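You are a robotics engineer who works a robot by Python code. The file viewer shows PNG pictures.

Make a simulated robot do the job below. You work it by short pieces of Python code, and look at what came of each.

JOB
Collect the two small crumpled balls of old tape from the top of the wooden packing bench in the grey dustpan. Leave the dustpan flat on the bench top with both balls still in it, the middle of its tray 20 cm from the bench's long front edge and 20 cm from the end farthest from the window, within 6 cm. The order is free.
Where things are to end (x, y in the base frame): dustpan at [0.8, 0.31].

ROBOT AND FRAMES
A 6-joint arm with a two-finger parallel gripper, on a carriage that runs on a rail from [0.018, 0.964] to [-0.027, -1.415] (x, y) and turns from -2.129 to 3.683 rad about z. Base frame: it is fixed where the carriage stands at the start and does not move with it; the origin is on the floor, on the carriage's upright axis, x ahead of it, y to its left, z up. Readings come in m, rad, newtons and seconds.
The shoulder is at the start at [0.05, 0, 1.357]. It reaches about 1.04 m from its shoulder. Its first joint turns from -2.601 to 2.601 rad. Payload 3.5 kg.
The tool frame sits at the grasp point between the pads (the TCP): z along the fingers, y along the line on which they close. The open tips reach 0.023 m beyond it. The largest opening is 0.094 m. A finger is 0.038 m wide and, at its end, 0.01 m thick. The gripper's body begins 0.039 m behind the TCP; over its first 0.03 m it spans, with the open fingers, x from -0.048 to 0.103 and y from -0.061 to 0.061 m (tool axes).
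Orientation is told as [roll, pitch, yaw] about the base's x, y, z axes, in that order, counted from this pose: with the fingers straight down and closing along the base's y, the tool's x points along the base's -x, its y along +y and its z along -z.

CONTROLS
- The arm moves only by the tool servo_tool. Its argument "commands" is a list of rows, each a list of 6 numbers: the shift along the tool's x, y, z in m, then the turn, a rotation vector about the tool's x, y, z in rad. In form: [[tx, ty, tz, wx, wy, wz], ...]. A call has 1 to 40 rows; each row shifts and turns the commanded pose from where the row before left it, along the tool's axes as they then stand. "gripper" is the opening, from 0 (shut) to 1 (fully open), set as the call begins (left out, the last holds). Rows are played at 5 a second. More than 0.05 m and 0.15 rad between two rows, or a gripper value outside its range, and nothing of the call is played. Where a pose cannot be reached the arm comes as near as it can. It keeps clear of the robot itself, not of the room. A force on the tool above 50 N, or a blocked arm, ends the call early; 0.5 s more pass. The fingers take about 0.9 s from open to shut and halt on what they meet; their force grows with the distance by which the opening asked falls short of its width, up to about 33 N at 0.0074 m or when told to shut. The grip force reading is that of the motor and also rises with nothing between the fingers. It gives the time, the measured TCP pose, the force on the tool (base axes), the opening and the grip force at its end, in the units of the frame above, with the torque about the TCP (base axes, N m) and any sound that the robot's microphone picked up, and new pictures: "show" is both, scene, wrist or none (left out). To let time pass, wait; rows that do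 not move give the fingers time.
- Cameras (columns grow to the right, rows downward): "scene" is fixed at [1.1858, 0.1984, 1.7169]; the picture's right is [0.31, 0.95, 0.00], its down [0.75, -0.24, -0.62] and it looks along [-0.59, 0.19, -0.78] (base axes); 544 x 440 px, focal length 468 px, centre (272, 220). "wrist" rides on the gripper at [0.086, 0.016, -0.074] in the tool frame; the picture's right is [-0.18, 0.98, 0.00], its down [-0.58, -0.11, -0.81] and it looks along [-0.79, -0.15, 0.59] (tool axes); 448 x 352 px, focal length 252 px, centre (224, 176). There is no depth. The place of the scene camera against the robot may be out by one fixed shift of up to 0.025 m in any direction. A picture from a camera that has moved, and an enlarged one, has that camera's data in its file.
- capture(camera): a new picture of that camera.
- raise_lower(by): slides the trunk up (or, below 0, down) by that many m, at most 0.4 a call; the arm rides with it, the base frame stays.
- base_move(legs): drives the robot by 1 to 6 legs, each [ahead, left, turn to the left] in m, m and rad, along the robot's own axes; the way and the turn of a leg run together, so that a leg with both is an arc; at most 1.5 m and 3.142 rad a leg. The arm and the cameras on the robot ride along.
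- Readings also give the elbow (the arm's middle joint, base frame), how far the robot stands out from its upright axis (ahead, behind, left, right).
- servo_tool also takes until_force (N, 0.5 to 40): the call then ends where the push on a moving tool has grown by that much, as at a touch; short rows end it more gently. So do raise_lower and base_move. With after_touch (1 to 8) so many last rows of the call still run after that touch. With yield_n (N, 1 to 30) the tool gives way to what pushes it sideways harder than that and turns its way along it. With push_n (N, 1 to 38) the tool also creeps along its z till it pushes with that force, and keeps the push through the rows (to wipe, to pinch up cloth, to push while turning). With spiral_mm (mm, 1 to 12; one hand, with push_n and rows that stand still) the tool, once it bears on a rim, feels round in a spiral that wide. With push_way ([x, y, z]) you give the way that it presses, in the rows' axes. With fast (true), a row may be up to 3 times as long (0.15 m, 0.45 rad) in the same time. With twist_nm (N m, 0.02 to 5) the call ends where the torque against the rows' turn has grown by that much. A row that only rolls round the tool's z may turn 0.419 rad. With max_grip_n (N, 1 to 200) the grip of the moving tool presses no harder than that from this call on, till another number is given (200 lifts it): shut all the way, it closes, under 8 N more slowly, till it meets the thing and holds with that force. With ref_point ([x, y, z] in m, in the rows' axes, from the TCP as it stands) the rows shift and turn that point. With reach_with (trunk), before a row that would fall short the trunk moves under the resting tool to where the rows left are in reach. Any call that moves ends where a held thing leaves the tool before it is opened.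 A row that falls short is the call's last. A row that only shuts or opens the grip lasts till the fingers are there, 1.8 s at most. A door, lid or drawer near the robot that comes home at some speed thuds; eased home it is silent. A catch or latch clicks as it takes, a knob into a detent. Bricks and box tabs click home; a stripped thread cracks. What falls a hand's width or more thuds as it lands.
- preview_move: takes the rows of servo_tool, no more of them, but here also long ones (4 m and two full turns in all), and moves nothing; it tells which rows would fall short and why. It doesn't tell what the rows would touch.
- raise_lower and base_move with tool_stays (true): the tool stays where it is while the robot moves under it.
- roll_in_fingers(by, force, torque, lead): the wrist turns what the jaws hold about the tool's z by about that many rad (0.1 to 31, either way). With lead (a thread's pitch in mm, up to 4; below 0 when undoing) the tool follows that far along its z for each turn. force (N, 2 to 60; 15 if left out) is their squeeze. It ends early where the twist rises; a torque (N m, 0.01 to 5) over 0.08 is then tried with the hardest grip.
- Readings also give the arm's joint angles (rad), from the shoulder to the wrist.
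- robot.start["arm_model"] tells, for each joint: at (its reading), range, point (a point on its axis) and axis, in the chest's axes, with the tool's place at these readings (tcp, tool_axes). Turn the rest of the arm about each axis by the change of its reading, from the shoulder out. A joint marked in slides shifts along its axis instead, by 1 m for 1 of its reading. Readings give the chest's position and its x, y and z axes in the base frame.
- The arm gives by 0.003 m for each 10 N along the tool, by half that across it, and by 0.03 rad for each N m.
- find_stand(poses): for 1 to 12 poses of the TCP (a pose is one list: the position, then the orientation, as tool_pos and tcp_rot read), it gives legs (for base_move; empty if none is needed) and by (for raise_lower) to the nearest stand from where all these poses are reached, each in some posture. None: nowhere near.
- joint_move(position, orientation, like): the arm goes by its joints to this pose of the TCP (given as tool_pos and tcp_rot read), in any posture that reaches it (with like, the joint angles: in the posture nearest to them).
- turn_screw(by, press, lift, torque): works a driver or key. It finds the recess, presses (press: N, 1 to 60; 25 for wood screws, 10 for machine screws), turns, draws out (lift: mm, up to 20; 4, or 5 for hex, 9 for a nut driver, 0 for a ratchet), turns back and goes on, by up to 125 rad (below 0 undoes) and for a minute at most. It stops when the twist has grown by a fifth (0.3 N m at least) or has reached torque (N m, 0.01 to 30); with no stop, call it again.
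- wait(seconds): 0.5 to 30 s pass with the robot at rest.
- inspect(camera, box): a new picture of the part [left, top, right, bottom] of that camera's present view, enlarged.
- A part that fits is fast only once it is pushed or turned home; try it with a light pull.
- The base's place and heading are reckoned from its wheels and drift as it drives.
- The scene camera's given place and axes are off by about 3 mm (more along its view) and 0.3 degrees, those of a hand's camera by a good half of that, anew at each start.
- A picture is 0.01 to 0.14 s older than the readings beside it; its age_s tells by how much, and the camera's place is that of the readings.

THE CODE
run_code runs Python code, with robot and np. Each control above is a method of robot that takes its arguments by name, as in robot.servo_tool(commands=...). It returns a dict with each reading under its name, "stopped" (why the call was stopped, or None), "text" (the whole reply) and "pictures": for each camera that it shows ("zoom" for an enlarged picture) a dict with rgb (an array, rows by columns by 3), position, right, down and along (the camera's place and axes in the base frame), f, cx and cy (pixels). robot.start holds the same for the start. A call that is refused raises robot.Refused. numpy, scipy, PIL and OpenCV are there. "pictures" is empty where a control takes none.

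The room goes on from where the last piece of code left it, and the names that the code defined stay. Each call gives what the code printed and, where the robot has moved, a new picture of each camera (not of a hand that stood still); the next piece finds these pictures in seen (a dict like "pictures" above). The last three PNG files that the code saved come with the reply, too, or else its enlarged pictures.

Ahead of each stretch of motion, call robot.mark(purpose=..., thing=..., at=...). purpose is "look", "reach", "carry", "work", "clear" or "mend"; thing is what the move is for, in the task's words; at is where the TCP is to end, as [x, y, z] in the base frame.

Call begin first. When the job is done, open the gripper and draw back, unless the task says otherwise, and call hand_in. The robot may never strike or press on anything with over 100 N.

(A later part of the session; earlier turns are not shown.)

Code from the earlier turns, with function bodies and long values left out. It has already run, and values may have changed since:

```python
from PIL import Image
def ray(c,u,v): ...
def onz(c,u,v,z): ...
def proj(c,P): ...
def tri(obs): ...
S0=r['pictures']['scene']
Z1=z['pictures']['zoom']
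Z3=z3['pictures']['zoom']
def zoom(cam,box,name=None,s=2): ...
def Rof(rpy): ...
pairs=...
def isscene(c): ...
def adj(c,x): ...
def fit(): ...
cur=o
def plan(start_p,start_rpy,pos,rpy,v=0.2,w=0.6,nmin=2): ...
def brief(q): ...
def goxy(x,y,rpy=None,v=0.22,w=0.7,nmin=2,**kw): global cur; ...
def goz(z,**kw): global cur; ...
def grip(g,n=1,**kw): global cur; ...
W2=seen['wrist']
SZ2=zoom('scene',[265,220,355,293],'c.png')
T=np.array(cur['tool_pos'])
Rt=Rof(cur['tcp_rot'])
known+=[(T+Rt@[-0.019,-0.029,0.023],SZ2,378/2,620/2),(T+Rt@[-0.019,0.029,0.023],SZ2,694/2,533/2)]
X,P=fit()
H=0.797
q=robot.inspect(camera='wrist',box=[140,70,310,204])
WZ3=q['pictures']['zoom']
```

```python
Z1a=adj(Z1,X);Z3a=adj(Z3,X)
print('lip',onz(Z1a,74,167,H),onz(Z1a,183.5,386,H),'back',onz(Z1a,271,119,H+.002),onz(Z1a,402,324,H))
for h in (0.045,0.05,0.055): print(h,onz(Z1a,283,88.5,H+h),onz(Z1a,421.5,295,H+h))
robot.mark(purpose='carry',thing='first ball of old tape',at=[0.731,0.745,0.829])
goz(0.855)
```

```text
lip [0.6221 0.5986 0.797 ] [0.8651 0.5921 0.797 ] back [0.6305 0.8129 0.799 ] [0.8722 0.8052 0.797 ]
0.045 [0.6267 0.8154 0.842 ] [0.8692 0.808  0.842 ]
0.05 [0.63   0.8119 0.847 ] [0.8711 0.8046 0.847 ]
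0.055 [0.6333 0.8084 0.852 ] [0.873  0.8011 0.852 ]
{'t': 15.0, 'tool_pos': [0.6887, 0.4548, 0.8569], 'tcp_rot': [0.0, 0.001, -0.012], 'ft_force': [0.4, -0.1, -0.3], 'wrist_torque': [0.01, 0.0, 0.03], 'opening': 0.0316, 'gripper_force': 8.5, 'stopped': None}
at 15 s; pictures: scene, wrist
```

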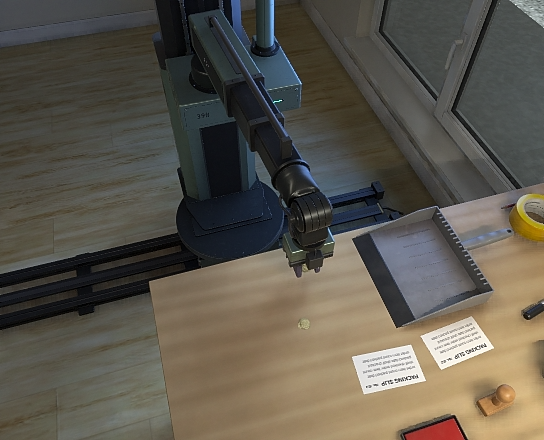

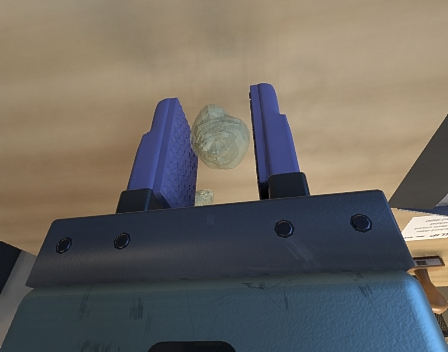

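```python
goxy(0.731,0.745)
goz(0.8285,until_force=4)
robot.mark(purpose='clear',thing='first ball of old tape',at=[0.731,0.745,0.875])
grip(0.58)
```

```text
{'t': 17.1, 'tool_pos': [0.7149, 0.6313, 0.8562], 'tcp_rot': [0.0, 0.001, -0.012], 'ft_force': [0.9, -0.1, -0.2], 'wrist_torque': [0.02, 0.05, 0.01], 'opening': 0.0316, 'gripper_force': 8.3, 'stopped': None}
   out of reach, approached as far as the arm can: row 6 (row 6: the arm can't take that pose from this posture; short by 0.011 m and 0.0 rad)
   joints allow a turn about the tool's z of: [2.618, -3.316]
{'t': 19.4, 'tool_pos': [0.7161, 0.6299, 0.8313], 'tcp_rot': [0.0, 0.001, -0.012], 'ft_force': [0.9, 0.1, -1.3], 'wrist_torque': [0.0, -0.04, 0.0], 'opening': 0.0309, 'gripper_force': 6.1, 'stopped': 'the force on the tool changed by as much as was asked; the commanded pose is now the measured one'}
   stopped: the force on the tool changed by as much as was asked; the commanded pose is now the measured one
{'t': 20.7, 'tool_pos': [0.7153, 0.6328, 0.8313], 'tcp_rot': [0.0, 0.001, -0.012], 'ft_force': [0.2, 0.2, 0.3], 'wrist_torque': [-0.02, 0.01, -0.01], 'opening': 0.0548, 'gripper_force': 0.0, 'stopped': None}
   mean force: [0.09, -0.04, 0.05]
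   joints allow a turn about the tool's z of: [2.618, -3.316]
at 21 s; pictures: scene, wrist
```

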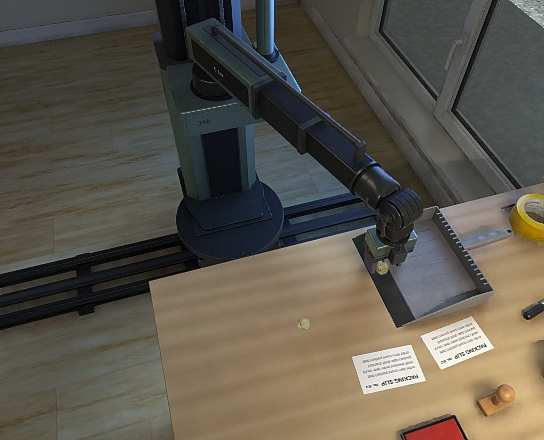

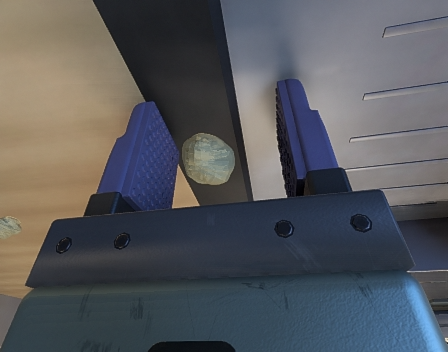

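```python
print(cur['text'])
W3=seen['wrist']
SZ4=zoom('scene',[340,220,430,293],'c.png')
WZ4=zoom('wrist',[130,70,310,211],'a.png')
for zz in(0.811,0.815,0.819): print(onz(W3,208,158,zz))
for v in (0.22,0.15,0.08):
    rows=plan(cur['tool_pos'],cur['tcp_rot'],[0.731,0.745,cur['tool_pos'][2]],[0,0,-0.012],v)
    print(v,len(rows),robot.preview_move(commands=rows)['text'])
for v in (0.22,0.15,0.08):
    rows=plan(cur['tool_pos'],cur['tcp_rot'],[0.76,0.92,cur['tool_pos'][2]],[0,0,-0.012],v)
    print(v,len(rows),robot.preview_move(commands=rows)['text'])
    rows=plan(cur['tool_pos'],cur['tcp_rot'],[0.8,0.35,cur['tool_pos'][2]],[0,0,-0.012],v)
    print(v,len(rows),robot.preview_move(commands=rows)['text'])
```

```text
t: 20.7
tool_pos: [0.7153, 0.6328, 0.8313]
tcp_rot: [0.0, 0.001, -0.012]
ft_force: [0.2, 0.2, 0.3]
mean force: [0.09, -0.04, 0.05]
wrist_torque: [-0.02, 0.01, -0.01]
opening: 0.0548
gripper_force: 0.0
joint angles: [-0.33, 0.0, 0.15, 0.143, 0.0, -1.571, 0.33]
elbow: [0.6223, 0.6007, 1.0019]
joints allow a turn about the tool's z of: [2.618, -3.316]
trunk travel left (down, up): [-0.529, 0.441]
robot x, y, heading: [0.0076, 0.4171, -0.012]
stands out: [0.754, 0.287, 0.758, 2.043]
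chest position: [0.0086, 0.4176, 1.0026]
chest axes: [[0.9999, -0.0131, 0.0], [0.0131, 0.9999, -0.0001], [0.0, 0.0001, 1.0]]
[0.7387 0.616  0.811 ]
[0.7342 0.6173 0.815 ]
[0.7297 0.6186 0.819 ]
0.22 4 every row is in reach
0.15 6 every row is in reach
0.08 11 every row is in reach
0.22 10 every row is in reach
0.22 11 every row is in reach
0.15 15 every row is in reach
0.15 15 every row is in reach
0.08 28 every row is in reach
0.08 28 every row is in reach
at 21 s; pictures: scene, wrist, c.png, a.png
```

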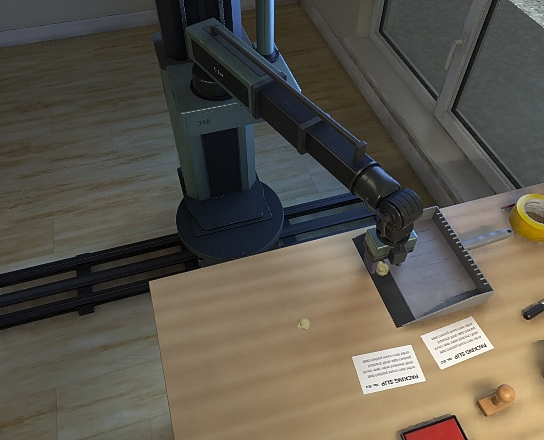

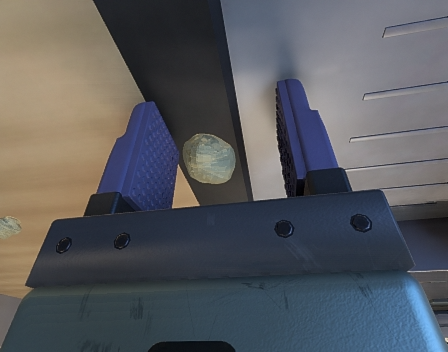

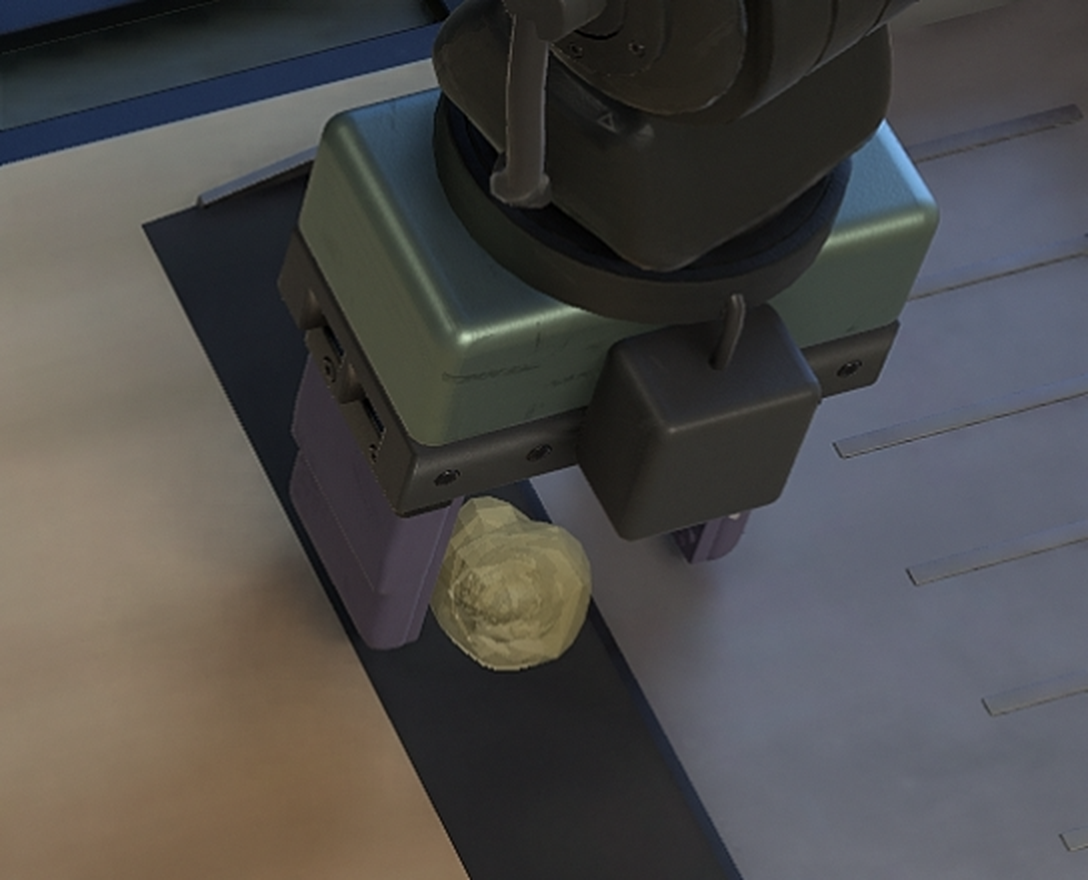

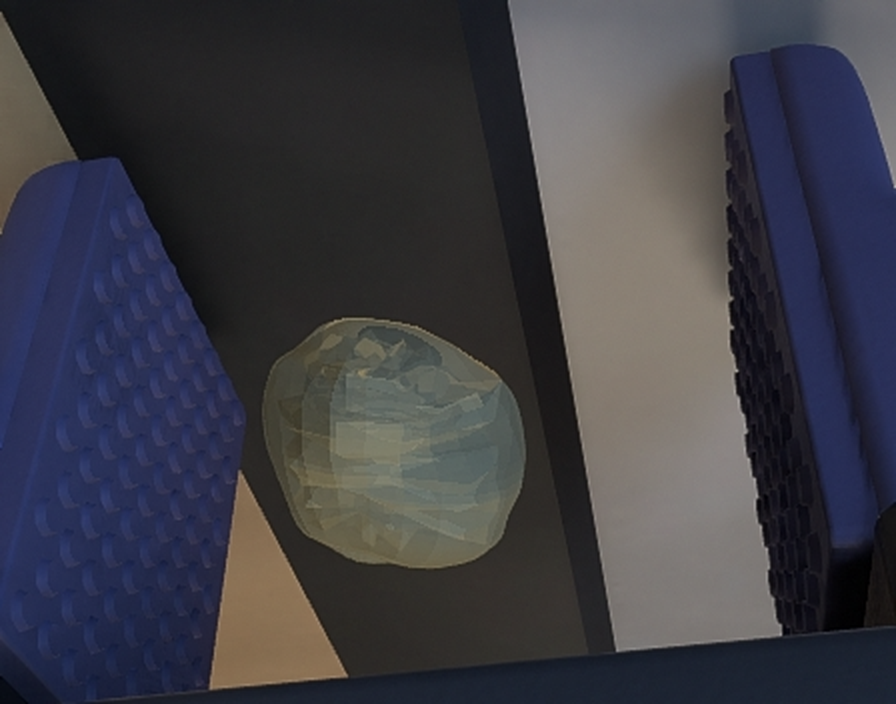

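```python
print(tri([(WZ4,394/2,443/2),(adj(SZ4,X),512/2,588/2)]))
print(onz(adj(SZ4,X),71,112,H))
print(onz(adj(SZ4,X),910/2,577/2,H+0.003), P['r4'])
q=robot.capture(camera='wrist')
WZ5=zoom('wrist',[130,70,310,211],'a.png')
```

```text
(array([0.7334, 0.6194, 0.8171]), [array([4.9, 1.6]), array([-3.1,  0.1])])
[0.6228 0.5981 0.797 ]
[0.7463 0.7013 0.8   ] [0.7459 0.7015 0.7997]
at 21 s; pictures: a.png
```

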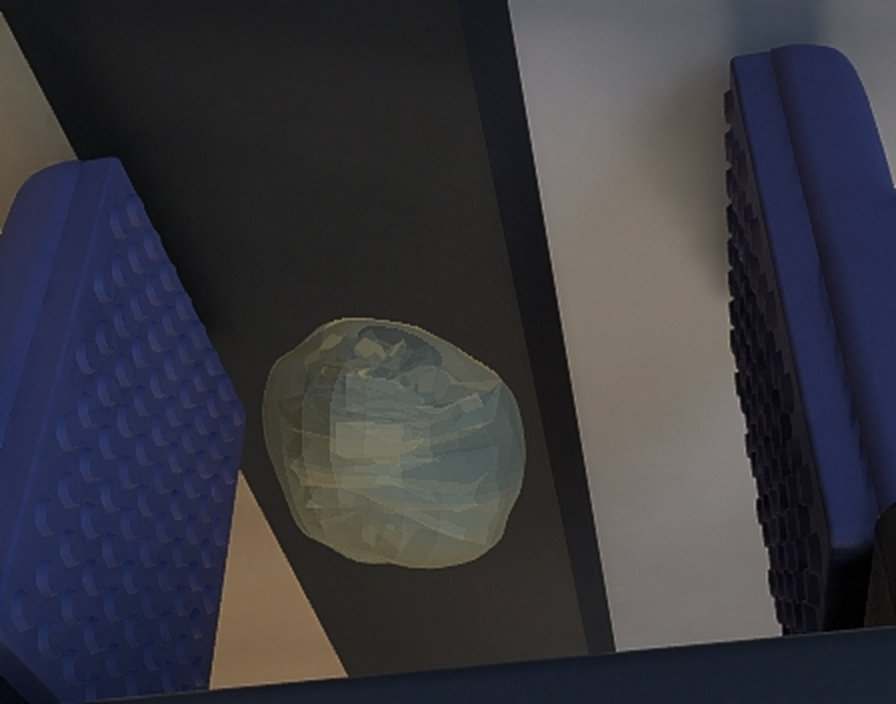

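```python
def goxy(x,y,rpy=None,v=0.16,w=0.6,nmin=2,dz=0,**kw):
    global cur
    if rpy is None: rpy=[0,0,cur['tcp_rot'][2]]
    rows=plan(cur['tool_pos'],cur['tcp_rot'],[x,y,cur['tool_pos'][2]+dz],rpy,v,w,nmin)
    t=robot.preview_move(commands=rows)['text']
    if 'every row' not in t: raise RuntimeError(t)
    cur=robot.servo_tool(commands=rows,**kw);brief(cur)
    if cur['stopped'] or np.hypot(cur['tool_pos'][0]-x,cur['tool_pos'][1]-y)>0.006: raise RuntimeError('did not arrive')
    return cur
robot.mark(purpose='mend',thing='first ball of old tape',at=[0.735,0.625,0.831])
goxy(0.735,0.625)
```

```text
{'t': 21.9, 'tool_pos': [0.7365, 0.6248, 0.8317], 'tcp_rot': [0.0, 0.001, -0.012], 'ft_force': [-0.5, 0.4, 0.2], 'wrist_torque': [-0.02, -0.01, 0.01], 'opening': 0.0548, 'gripper_force': 0.0, 'stopped': None}
   joints allow a turn about the tool's z of: [2.618, -3.316]
at 22 s; pictures: scene, wrist
```

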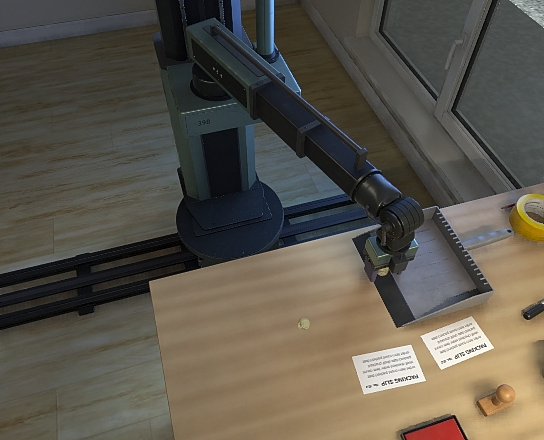

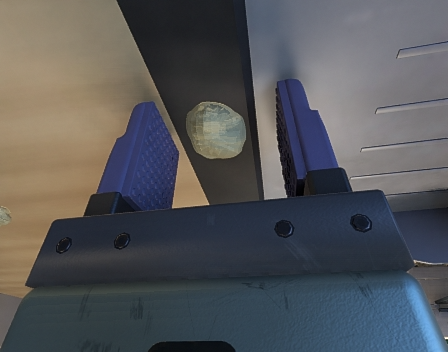

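```python
grip(0.0,max_grip_n=8)
assert 0.018<cur['opening']<0.04
robot.mark(purpose='mend',thing='first ball of old tape',at=[0.731,0.745,0.829])
goz(0.848)
```

```text
{'t': 24.2, 'tool_pos': [0.7366, 0.6247, 0.8317], 'tcp_rot': [0.0, 0.001, -0.012], 'ft_force': [0.0, 0.5, 1.1], 'wrist_torque': [0.02, 0.0, 0.01], 'opening': 0.0281, 'gripper_force': 8.5, 'stopped': None}
   mean force: [-0.07, 0.12, -0.07]
   joints allow a turn about the tool's z of: [2.618, -3.316]
{'t': 25.1, 'tool_pos': [0.7365, 0.6222, 0.8494], 'tcp_rot': [0.0, 0.001, -0.012], 'ft_force': [0.0, -0.1, -0.7], 'wrist_torque': [0.02, 0.01, 0.03], 'opening': 0.0281, 'gripper_force': 8.5, 'stopped': None}
at 25 s; pictures: scene, wrist
```

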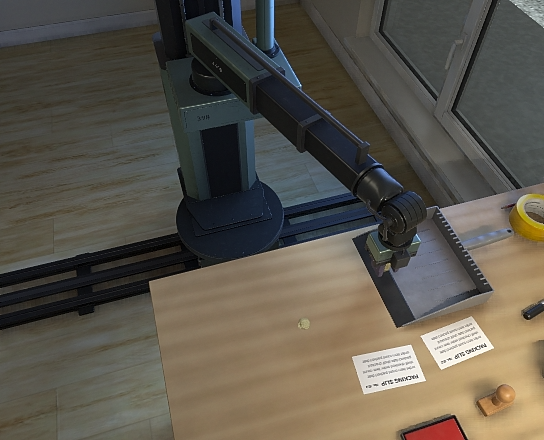

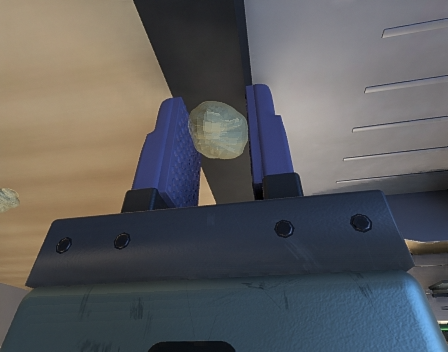

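```python
robot.mark(purpose='carry',thing='first ball of old tape',at=[0.731,0.745,0.829])
goxy(0.733,0.745)
W4=robot.capture(camera='wrist')['pictures']['wrist']
goz(0.829,until_force=3)
robot.mark(purpose='clear',thing='first ball of old tape',at=[0.733,0.745,0.875])
grip(0.58)
```

```text
{'t': 26.9, 'tool_pos': [0.7319, 0.7471, 0.8485], 'tcp_rot': [0.0, -0.002, -0.014], 'ft_force': [-0.2, -1.3, 0.1], 'wrist_torque': [0.0, -0.03, -0.01], 'opening': 0.0281, 'gripper_force': 8.2, 'stopped': None}
   joints allow a turn about the tool's z of: [0.0, 0.0]
{'t': 28.8, 'tool_pos': [0.7326, 0.7465, 0.8308], 'tcp_rot': [-0.001, 0.001, -0.011], 'ft_force': [0.2, -0.5, -0.1], 'wrist_torque': [-0.02, 0.0, 0.0], 'opening': 0.0283, 'gripper_force': 8.5, 'stopped': 'the force on the tool changed by as much as was asked; the commanded pose is now the measured one'}
   stopped: the force on the tool changed by as much as was asked; the commanded pose is now the measured one
{'t': 29.3, 'tool_pos': [0.7326, 0.7464, 0.8309], 'tcp_rot': [-0.001, 0.001, -0.011], 'ft_force': [-1.1, -0.6, 0.2], 'wrist_torque': [0.04, -0.02, -0.03], 'opening': 0.0541, 'gripper_force': 0.2, 'stopped': None}
   mean force: [-0.1, 0.23, -0.25]
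   joints allow a turn about the tool's z of: [2.443, -3.491]
at 29 s; pictures: scene, wrist
```

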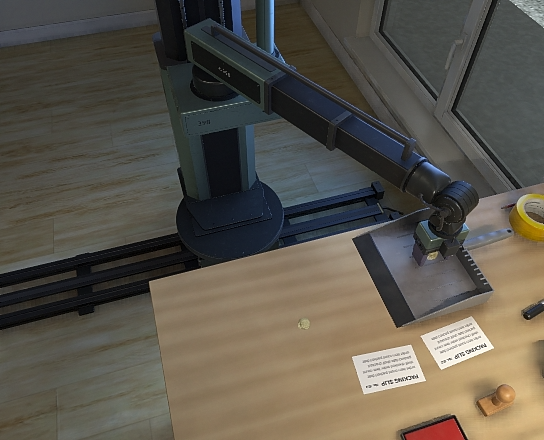

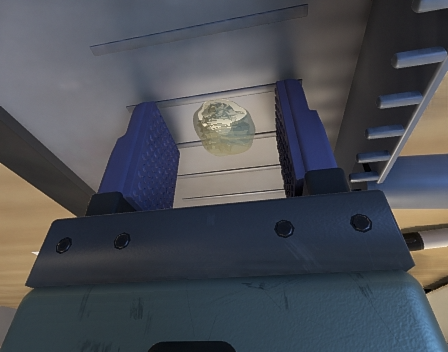

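```python
goz(0.868)
def dzscan(x,y,rpy=None,v=0.16,w=0.6):
    if rpy is None: rpy=[0,0,cur['tcp_rot'][2]]
    for dz in (-0.008,-0.005,-0.003,-0.002,-0.001,0,0.001,0.002,0.003,0.005,0.008):
        rows=plan(cur['tool_pos'],cur['tcp_rot'],[x,y,cur['tool_pos'][2]],rpy,v,w)
        rows[0][2]-=dz
        print(dz,robot.preview_move(commands=rows)['text'][:170])
dzscan(0.797,0.4085)
```

```text
{'t': 30.2, 'tool_pos': [0.7314, 0.7457, 0.8702], 'tcp_rot': [-0.001, 0.0, -0.011], 'ft_force': [-1.0, -0.5, -0.6], 'wrist_torque': [0.01, 0.02, 0.01], 'opening': 0.0541, 'gripper_force': 0.0, 'stopped': None}
-0.008 would fall short: row 1 (row 1: the arm can't take that pose from this posture; short by 0.008 m and 0.0 rad; no clear posture reaches the last pose from here; with reach
-0.005 would fall short: row 1 (row 1: the arm can't take that pose from this posture; short by 0.005 m and 0.0 rad; no clear posture reaches the last pose from here; with reach
-0.003 would fall short: row 1 (row 1: the arm can't take that pose from this posture; short by 0.003 m and 0.0 rad; no clear posture reaches the last pose from here; with reach
-0.002 would fall short: row 5, 14 (row 5: the arm can't take that pose from this posture; short by 0.022 m and 0.0 rad; no clear posture reaches the last pose from here; with r
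-0.001 every row is in reach
0 every row is in reach
0.001 would fall short: row 14 (row 14: the arm can't take that pose from this posture; short by 0.011 m and 0.0 rad; another posture of the arm reaches the last pose; with rea
0.002 would fall short: row 13 (row 13: the arm can't take that pose from this posture; short by 0.012 m and 0.0 rad; no clear posture reaches the last pose from here; with rea
0.003 would fall short: row 1 (row 1: the arm can't take that pose from this posture; short by 0.004 m and 0.0 rad; no clear posture reaches the last pose from here; with reach
0.005 would fall short: row 1 (row 1: the arm can't take that pose from this posture; short by 0.006 m and 0.0 rad; no clear posture reaches the last pose from here; it does wi
0.008 would fall short: row 1 (row 1: the arm can't take that pose from this posture; short by 0.009 m and 0.0 rad; no clear posture reaches the last pose from here; with reach
at 30 s; pictures: scene, wrist
```

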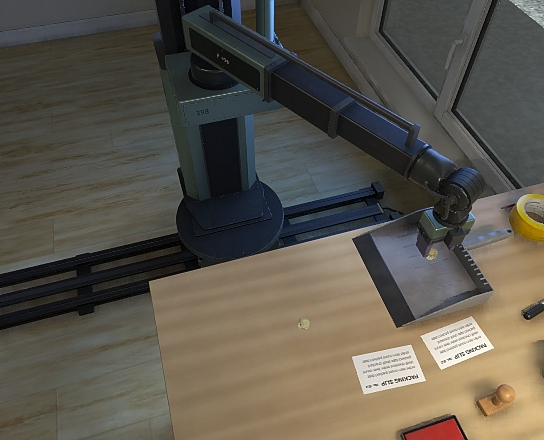

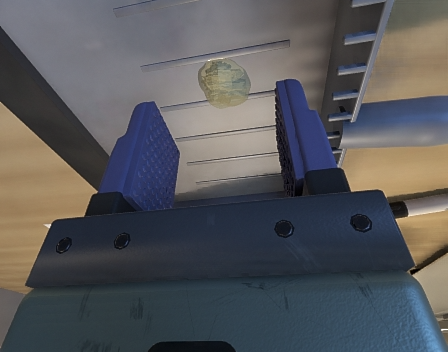

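```python
W5=seen['wrist']
def best_rows(x,y,rpy,v,w,nmin,dzend=0):
    ds=np.arange(-0.0035,0.00351,0.0005);ok=[]
    def mk(dz):
        rows=plan(cur['tool_pos'],cur['tcp_rot'],[x,y,cur['tool_pos'][2]+dzend],rpy,v,w,nmin)
        sh=Rof(cur['tcp_rot']).T@np.array([0,0,dz])
        for k in range(3): rows[0][k]+=float(sh[k])
        return rows
    for dz in ds: ok.append('every row' in robot.preview_move(commands=mk(dz))['text'])
    print(''.join('#' if a else '.' for a in ok))
    runs=[];i=0
    while i<len(ok):
        if ok[i]:
            j=i
            while j+1<len(ok) and ok[j+1]: j+=1
            runs.append((j-i,i,j));i=j
        i+=1
    if not runs: raise RuntimeError('no rows in reach')
    _,i,j=max(runs)
    return mk(ds[(i+j)//2])
def goxy(x,y,rpy=None,v=0.18,w=0.6,nmin=2,dzend=0,**kw):
    global cur
    if rpy is None: rpy=[0,0,cur['tcp_rot'][2]]
    rows=best_rows(x,y,rpy,v,w,nmin,dzend)
    cur=robot.servo_tool(commands=rows,**kw);brief(cur)
    if cur['stopped'] or np.hypot(cur['tool_pos'][0]-x,cur['tool_pos'][1]-y)>0.007: raise RuntimeError('did not arrive')
    return cur
robot.mark(purpose='reach',thing='second ball of old tape',at=[0.797,0.4085,0.824])
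goxy(0.797,0.4085)
W6=robot.capture(camera='wrist')['pictures']['wrist']
print(proj(W6,[0.797,0.4085,0.808]))
```

```text
.....#####.....
{'t': 33.8, 'tool_pos': [0.7953, 0.4096, 0.8674], 'tcp_rot': [-0.001, 0.001, -0.011], 'ft_force': [0.2, -0.1, -0.3], 'wrist_torque': [0.03, -0.01, 0.0], 'opening': 0.0541, 'gripper_force': 0.1, 'stopped': None}
   joints allow a turn about the tool's z of: [2.967, -2.967]
[224.2443  85.2646]
at 34 s; pictures: scene, wrist
```

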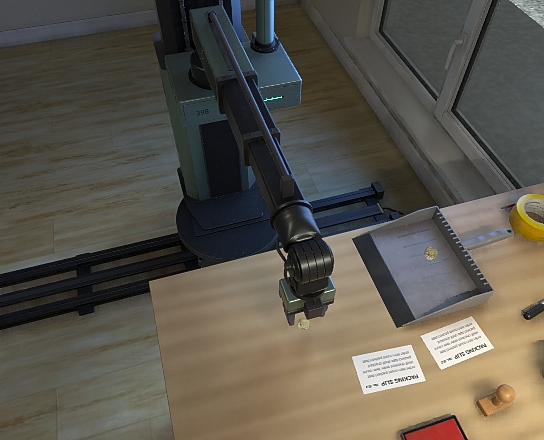

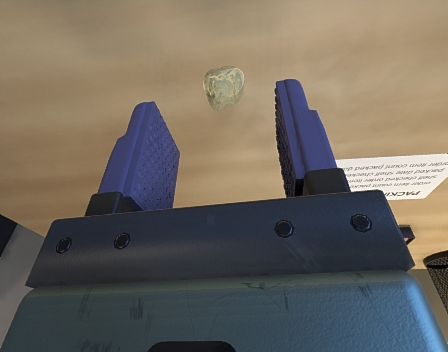

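```python
goz(0.8245)
assert not cur['stopped']
grip(0.0,max_grip_n=8)
assert 0.015<cur['opening']<0.04
zg=cur['tool_pos'][2]
robot.mark(purpose='carry',thing='second ball of old tape',at=[0.792,0.745,0.828])
goz(0.853)
```

```text
{'t': 34.9, 'tool_pos': [0.795, 0.4103, 0.8249], 'tcp_rot': [-0.001, 0.001, -0.011], 'ft_force': [-0.2, 0.4, 0.9], 'wrist_torque': [0.01, 0.01, 0.0], 'opening': 0.0541, 'gripper_force': 0.1, 'stopped': None}
{'t': 37.5, 'tool_pos': [0.7948, 0.4102, 0.8252], 'tcp_rot': [-0.002, 0.002, -0.015], 'ft_force': [0.4, 0.0, 3.2], 'wrist_torque': [-0.04, -0.02, -0.03], 'opening': 0.0266, 'gripper_force': 6.2, 'stopped': None}
   mean force: [0.2, -0.27, 0.47]
   joints allow a turn about the tool's z of: [2.967, -2.967]
{'t': 38.5, 'tool_pos': [0.7948, 0.4102, 0.8533], 'tcp_rot': [0.0, 0.002, -0.013], 'ft_force': [0.3, -0.6, 0.3], 'wrist_torque': [-0.02, 0.01, 0.05], 'opening': 0.0266, 'gripper_force': 6.1, 'stopped': None}
at 38 s; pictures: scene, wrist
```

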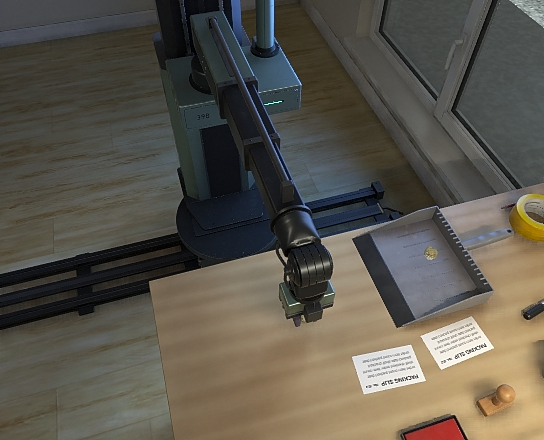

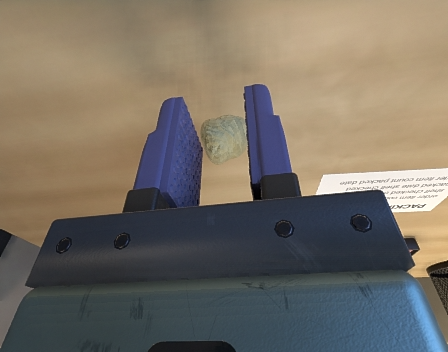

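```python
goxy(0.792,0.744)
assert cur['opening']>0.015
goz(0.829,until_force=3)
robot.mark(purpose='clear',thing='second ball of old tape',at=[0.792,0.744,0.915])
grip(0.58)
```

```text
.....#####.....
{'t': 41.7, 'tool_pos': [0.7899, 0.7457, 0.8523], 'tcp_rot': [0.0, 0.002, -0.014], 'ft_force': [-0.1, 0.0, -0.9], 'wrist_torque': [-0.01, 0.04, 0.02], 'opening': 0.0266, 'gripper_force': 6.3, 'stopped': None}
   joints allow a turn about the tool's z of: [2.443, -3.316]
{'t': 44.0, 'tool_pos': [0.7906, 0.7451, 0.8288], 'tcp_rot': [0.0, -0.001, -0.014], 'ft_force': [-0.4, -0.9, 0.6], 'wrist_torque': [0.0, 0.01, -0.02], 'opening': 0.0266, 'gripper_force': 5.4, 'stopped': 'the force on the tool changed by as much as was asked; the commanded pose is now the measured one'}
   stopped: the force on the tool changed by as much as was asked; the commanded pose is now the measured one
{'t': 45.0, 'tool_pos': [0.7906, 0.745, 0.8288], 'tcp_rot': [0.0, -0.001, -0.014], 'ft_force': [-0.1, -0.4, 0.2], 'wrist_torque': [0.0, 0.03, -0.03], 'opening': 0.0546, 'gripper_force': 0.0, 'stopped': None}
   mean force: [-0.14, -0.16, 0.45]
   joints allow a turn about the tool's z of: [2.443, -3.316]
at 45 s; pictures: scene, wrist
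```

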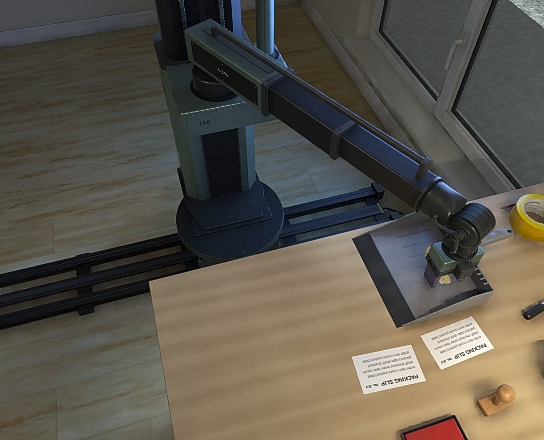

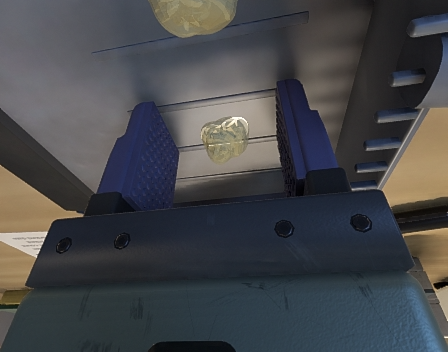

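```python
root=np.array([0.7508,0.8085,0]);hd=np.array([0.029,1,0]);hd/=np.linalg.norm(hd);nrm=np.array([hd[1],-hd[0],0])
def onplane(c,u,v):
    p,d=ray(c,u,v);return p+d*((root-p)@nrm)/(d@nrm)
for u,v in((225,588),(350,560),(490,520),(620,480),(770,440),(722,430)):
    print(onplane(Z3a,u/2,v/2))
p1=onplane(Z3a,490/2,520/2);dist=np.linalg.norm(p1-Z3a['position'])
a=ray(Z3a,470/2,467/2)[1];b=ray(Z3a,505/2,570/2)[1];print('diam',np.arccos(a@b)*dist)
print('wrist',onplane(W5,400,123),onplane(W5,440,120),onplane(W5,355,125))
```

```text
[0.7506 0.8026 0.8473]
[0.7515 0.8338 0.8453]
[0.7525 0.8677 0.8467]
[0.7534 0.8989 0.8493]
[0.7545 0.9364 0.8497]
[0.754  0.9198 0.8596]
diam 0.02330478231620193
wrist [0.7516 0.8347 0.842 ] [0.7521 0.853  0.8432] [0.7509 0.8133 0.8396]
at 45 s; pictures: none, as the robot has not moved
```

```python
goz(0.905)
robot.mark(purpose='reach',thing='grey dustpan',at=[0.752,0.845,0.848])
goxy(0.752,0.845,rpy=[0,0,-1.60],w=0.7)
W7=robot.capture(camera='wrist')['pictures']['wrist']
print([proj(W7,[0.7508+0.029*(y-0.8085),y,0.845]) for y in(0.82,0.845,0.87,0.89)])
```

```text
{'t': 46.5, 'tool_pos': [0.7902, 0.7456, 0.9051], 'tcp_rot': [0.0, -0.001, -0.014], 'ft_force': [-0.3, -0.4, 0.7], 'wrist_torque': [0.0, 0.02, 0.01], 'opening': 0.0546, 'gripper_force': 0.0, 'stopped': None}
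.#..######..#..
{'t': 50.4, 'tool_pos': [0.7508, 0.844, 0.9063], 'tcp_rot': [0.001, -0.002, -1.594], 'ft_force': [-0.6, -1.0, -0.8], 'wrist_torque': [0.0, -0.03, -0.01], 'opening': 0.0546, 'gripper_force': 0.0, 'stopped': None}
   joints allow a turn about the tool's z of: [0.698, -5.061]
[array([232.4537, 110.2398]), array([225.9944,  76.786 ]), array([217.5389,  32.9936]), array([208.6276, -13.1591])]
at 50 s; pictures: scene, wrist
```

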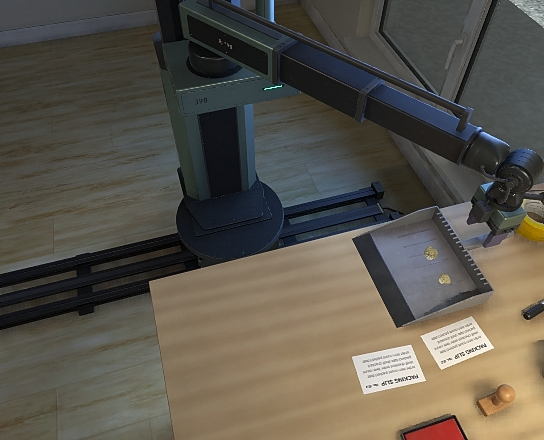

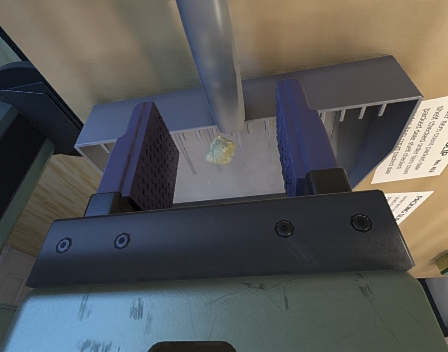

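```python
goz(0.848)
assert not cur['stopped']
grip(0.0,max_grip_n=33)
```

```text
{'t': 51.6, 'tool_pos': [0.7506, 0.8438, 0.8481], 'tcp_rot': [0.001, -0.002, -1.594], 'ft_force': [0.1, 0.3, -0.2], 'wrist_torque': [0.0, -0.02, 0.02], 'opening': 0.0546, 'gripper_force': 0.0, 'stopped': None}
{'t': 52.9, 'tool_pos': [0.7507, 0.8438, 0.8479], 'tcp_rot': [0.001, -0.002, -1.6], 'ft_force': [0.1, 1.0, -0.3], 'wrist_torque': [-0.01, 0.01, 0.01], 'opening': 0.0219, 'gripper_force': 33.0, 'stopped': None}
   mean force: [0.01, 0.21, -0.21]
   joints allow a turn about the tool's z of: [0.698, -5.061]
at 53 s; pictures: scene, wrist
```

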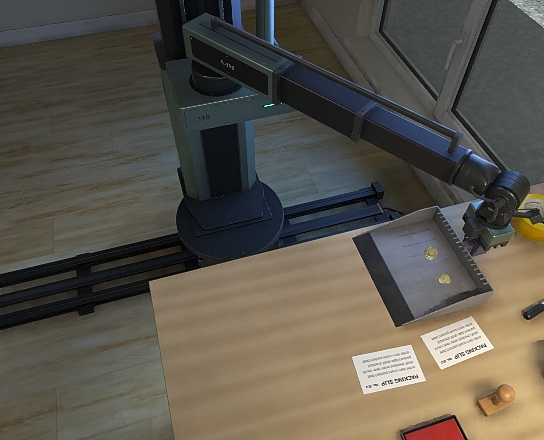

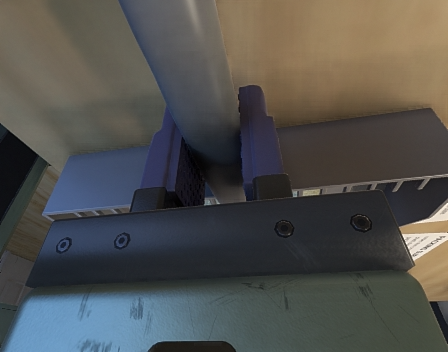

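```python
W8=seen['wrist']
robot.mark(purpose='carry',thing='grey dustpan',at=[0.802,0.447,0.848])
goz(0.873)
SZ5=zoom('scene',[330,170,544,350],'c.png')
```

```text
{'t': 53.7, 'tool_pos': [0.751, 0.845, 0.8748], 'tcp_rot': [-0.001, 0.005, -1.598], 'ft_force': [0.4, -1.1, -1.9], 'wrist_torque': [0.27, -0.01, 0.02], 'opening': 0.0217, 'gripper_force': 33.2, 'stopped': None}
at 54 s; pictures: scene, wrist, c.png
```

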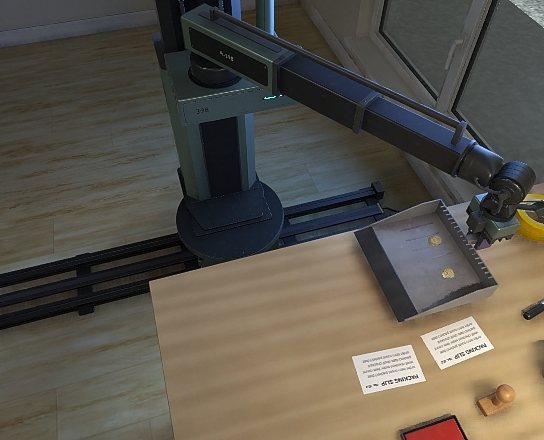

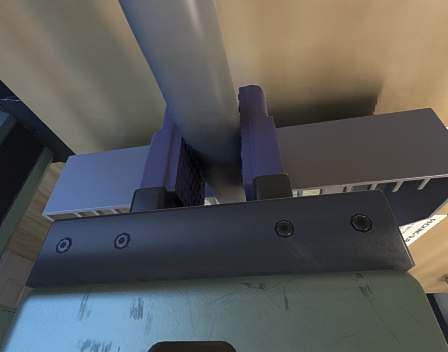

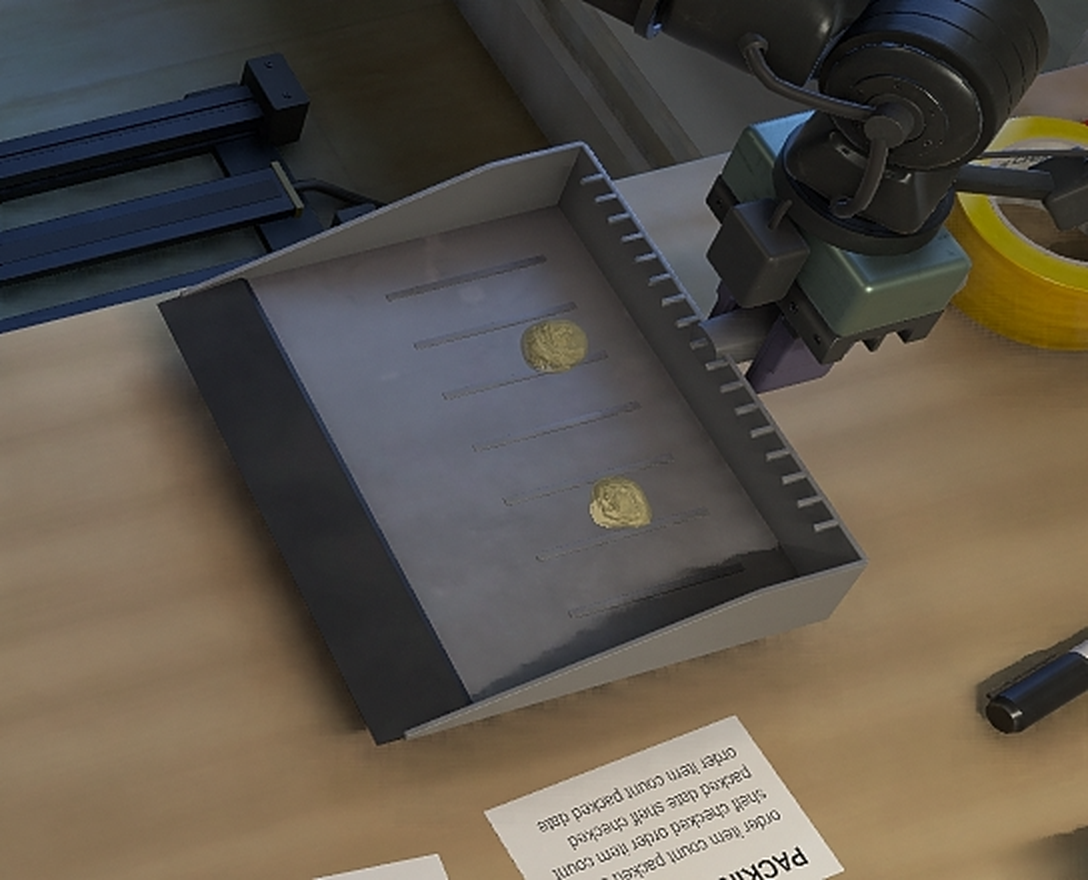

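```python
def scan(rpy0,x,y,v):
    s=''
    for dz in np.arange(-0.003,0.0031,0.0005):
        rows=plan(cur['tool_pos'],rpy0,[x,y,cur['tool_pos'][2]],rpy0,v)
        rows[0][2]-=float(dz)
        s+='#' if 'every row' in robot.preview_move(commands=rows)['text'] else '.'
    return s
for pit in (-0.006,-0.004,-0.002,0,0.002,0.005):
    print(pit,scan([0.0,pit,-1.598],0.803,0.447,0.13))
```

```text
-0.006 #...#####..#.
-0.004 #...####...#.
-0.002 #..###.....#.
0 #..###.....#.
0.002 #..###.....#.
0.005 .............
at 54 s; pictures: scene, wrist
```

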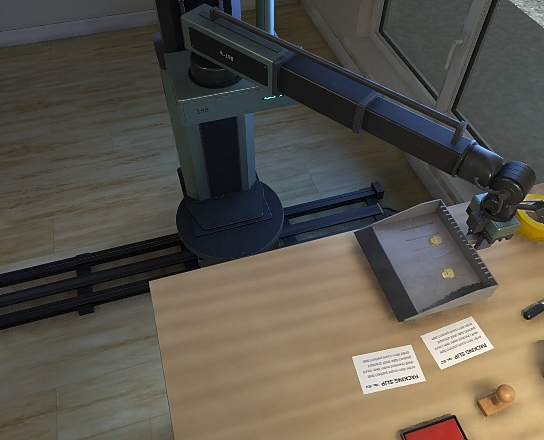

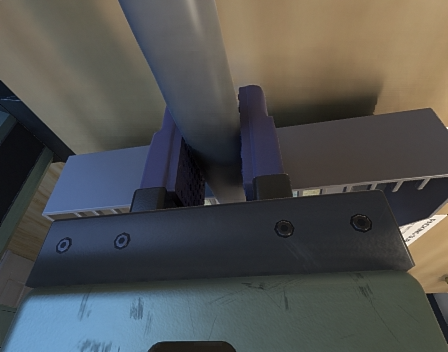

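```python
rp=[0.0,-0.0055,-1.598]
rows=plan(cur['tool_pos'],rp,[0.803,0.447,cur['tool_pos'][2]],rp,0.13)
assert 'every row' in robot.preview_move(commands=rows)['text']
cur=robot.servo_tool(commands=rows);brief(cur)
SZ6=zoom('scene',[140,240,400,440],'c.png')
```

```text
{'t': 58.4, 'tool_pos': [0.8023, 0.4643, 0.8731], 'tcp_rot': [-0.001, -0.005, -1.598], 'ft_force': [0.7, -1.1, -3.5], 'wrist_torque': [0.31, 0.0, 0.01], 'opening': 0.0217, 'gripper_force': 32.8, 'stopped': None}
   out of reach, approached as far as the arm can: row 22 (row 22: the arm can't take that pose from this posture; short by 0.01 m and 0.0 rad)
   joints allow a turn about the tool's z of: [1.222, -4.538]
at 58 s; pictures: scene, wrist, c.png
```

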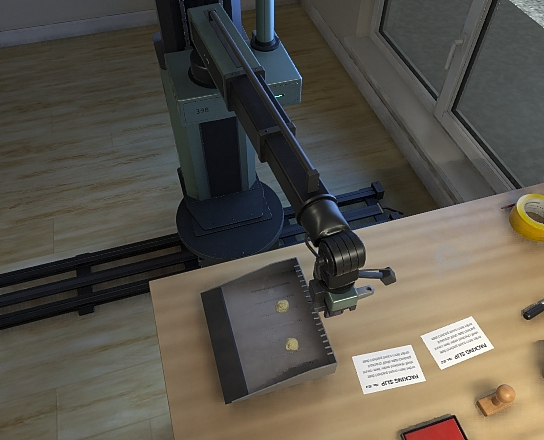

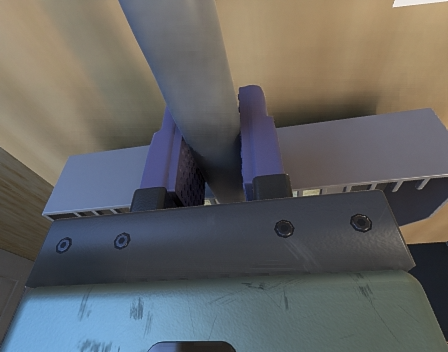

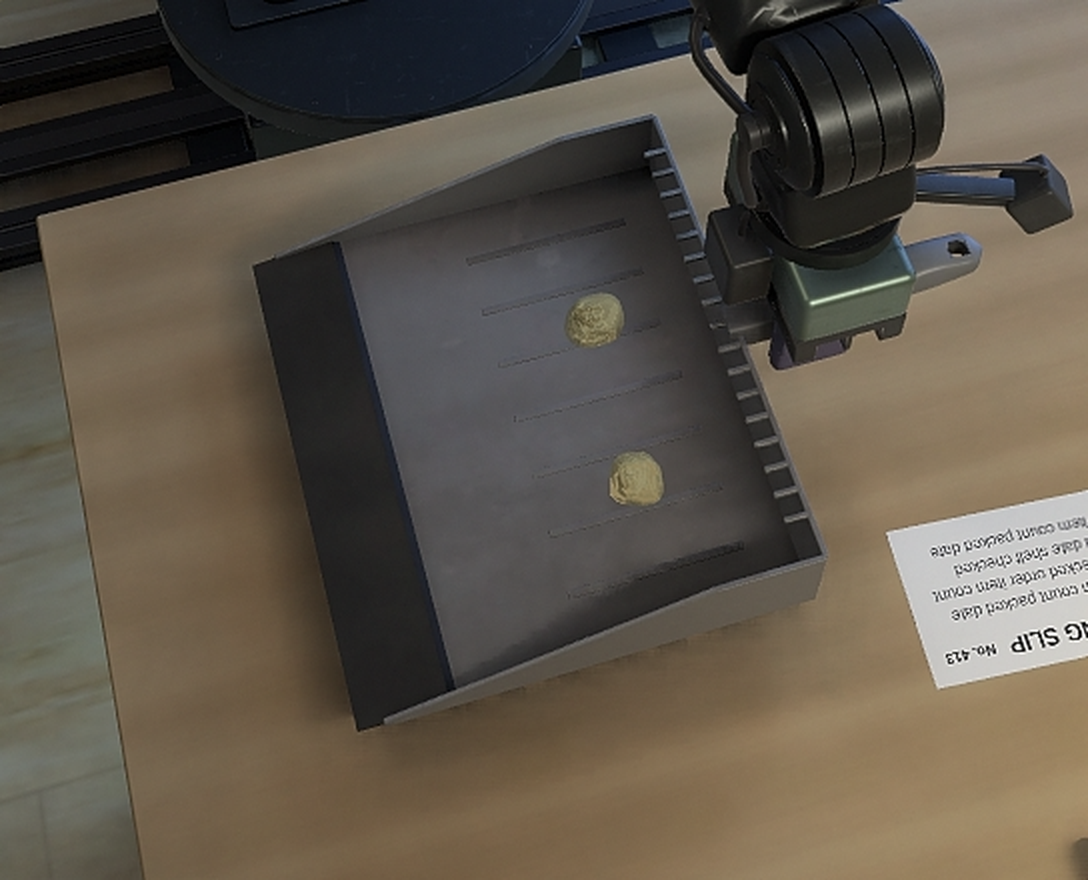

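```python
robot.mark(purpose='carry',thing='grey dustpan',at=[0.802,0.464,0.847])
goz(0.846,until_force=4)
```

```text
{'t': 60.8, 'tool_pos': [0.8026, 0.4643, 0.8482], 'tcp_rot': [-0.001, -0.004, -1.598], 'ft_force': [0.9, 0.3, -2.1], 'wrist_torque': [0.3, -0.02, 0.01], 'opening': 0.0217, 'gripper_force': 32.3, 'stopped': 'the force on the tool changed by as much as was asked; the commanded pose is now the measured one'}
   stopped: the force on the tool changed by as much as was asked; the commanded pose is now the measured one
at 61 s; pictures: scene, wrist
```

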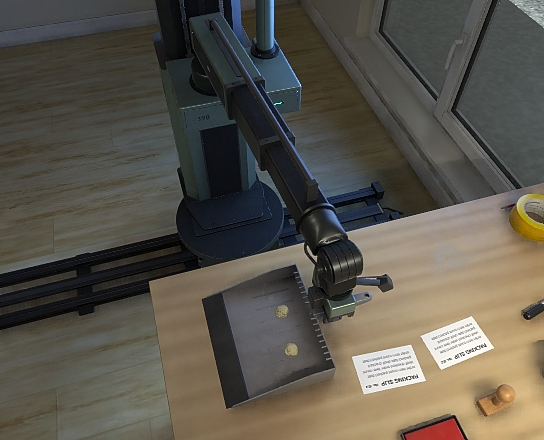

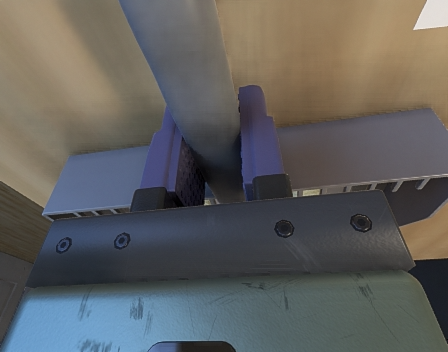

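```python
robot.mark(purpose='clear',thing='grey dustpan',at=[0.802,0.464,1.0])
grip(0.75)
assert cur['opening']>0.05
goz(1.0)
SZ7=zoom('scene',[140,240,400,440],'c.png')
```

```text
{'t': 61.8, 'tool_pos': [0.8025, 0.4637, 0.8472], 'tcp_rot': [-0.001, -0.004, -1.598], 'ft_force': [-0.6, 0.4, -0.1], 'wrist_torque': [-0.02, -0.03, 0.01], 'opening': 0.0704, 'gripper_force': 0.0, 'stopped': None}
   mean force: [0.08, -0.08, 0.24]
   joints allow a turn about the tool's z of: [1.222, -4.538]
{'t': 64.1, 'tool_pos': [0.8022, 0.4635, 0.9994], 'tcp_rot': [-0.001, -0.004, -1.598], 'ft_force': [0.9, -0.7, 0.4], 'wrist_torque': [-0.02, 0.02, 0.04], 'opening': 0.0704, 'gripper_force': 0.1, 'stopped': None}
at 64 s; pictures: scene, wrist, c.png
```

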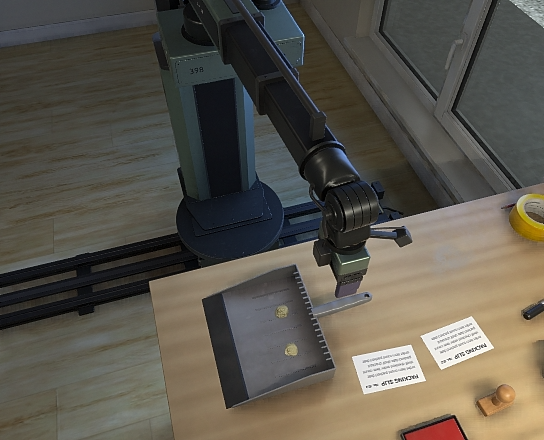

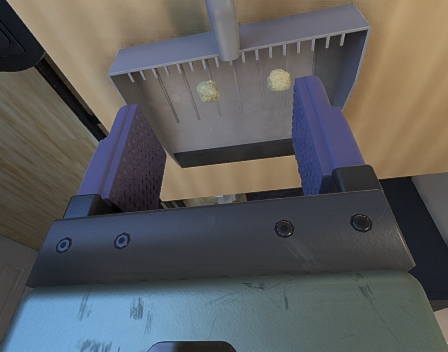

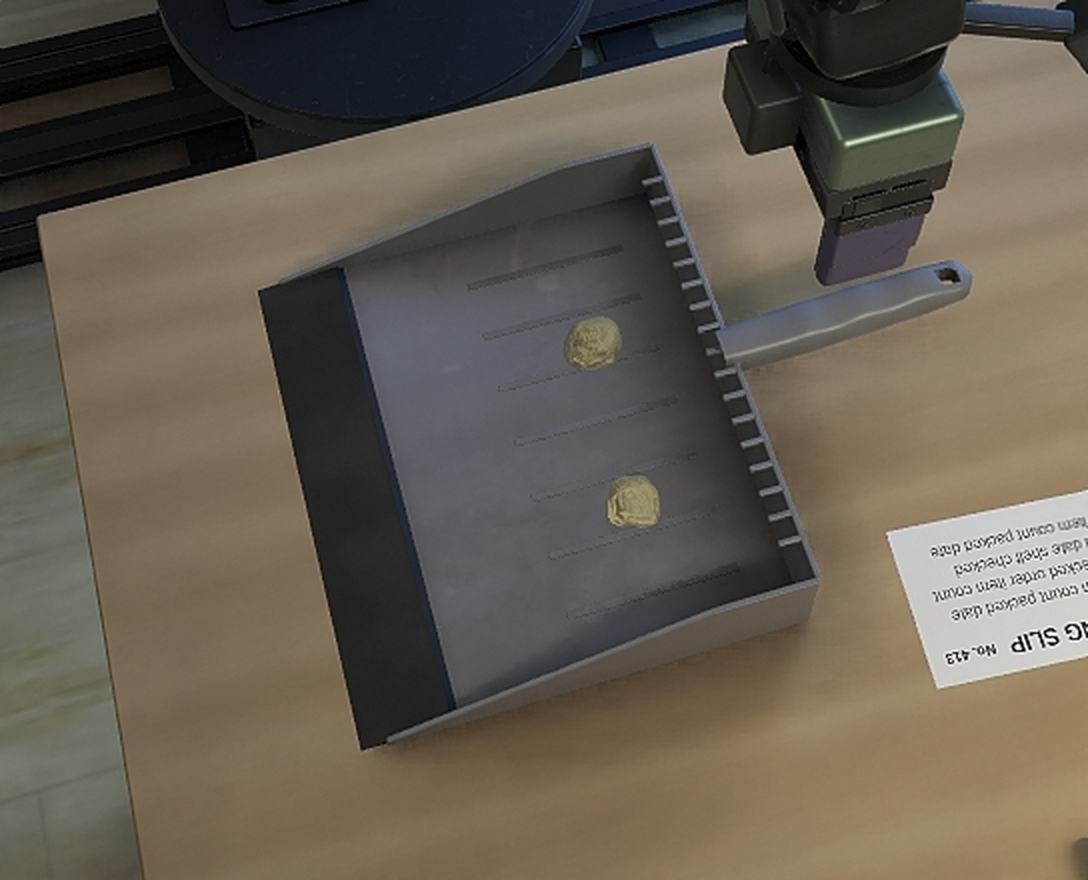

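```python
c=adj(SZ7,X)
pts=[onz(c,258/2,291/2,H),onz(c,361/2,750/2,H),onz(c,651/2,144/2,H+.05),onz(c,818/2,580/2,H+.05)]
m=np.mean(pts,0)[:2];print(pts,m)
k=onz(c,37/2,216/2,H)[:2];f=onz(c,730/2,45/2,H)[:2]-k;e=onz(c,143/2,878/2,H)[:2]-k
cr=lambda a,b:abs(a[0]*b[1]-a[1]*b[0])
print('from front edge',cr(f/np.linalg.norm(f),m-k),'from end',cr(e/np.linalg.norm(e),m-k),'off goal',np.linalg.norm(m-[0.8,0.31]))
```

```text
[array([0.6711, 0.218 , 0.797 ]), array([0.913 , 0.2103, 0.797 ]), array([0.6792, 0.4318, 0.847 ]), array([0.9209, 0.4238, 0.847 ])] [0.7961 0.321 ]
from front edge 0.20096742003910023 from end 0.21065044492115206 off goal 0.01167193742557073
at 64 s; pictures: none, as the robot has not moved
```

Request:
hand_in()

```text
Handed in.
```

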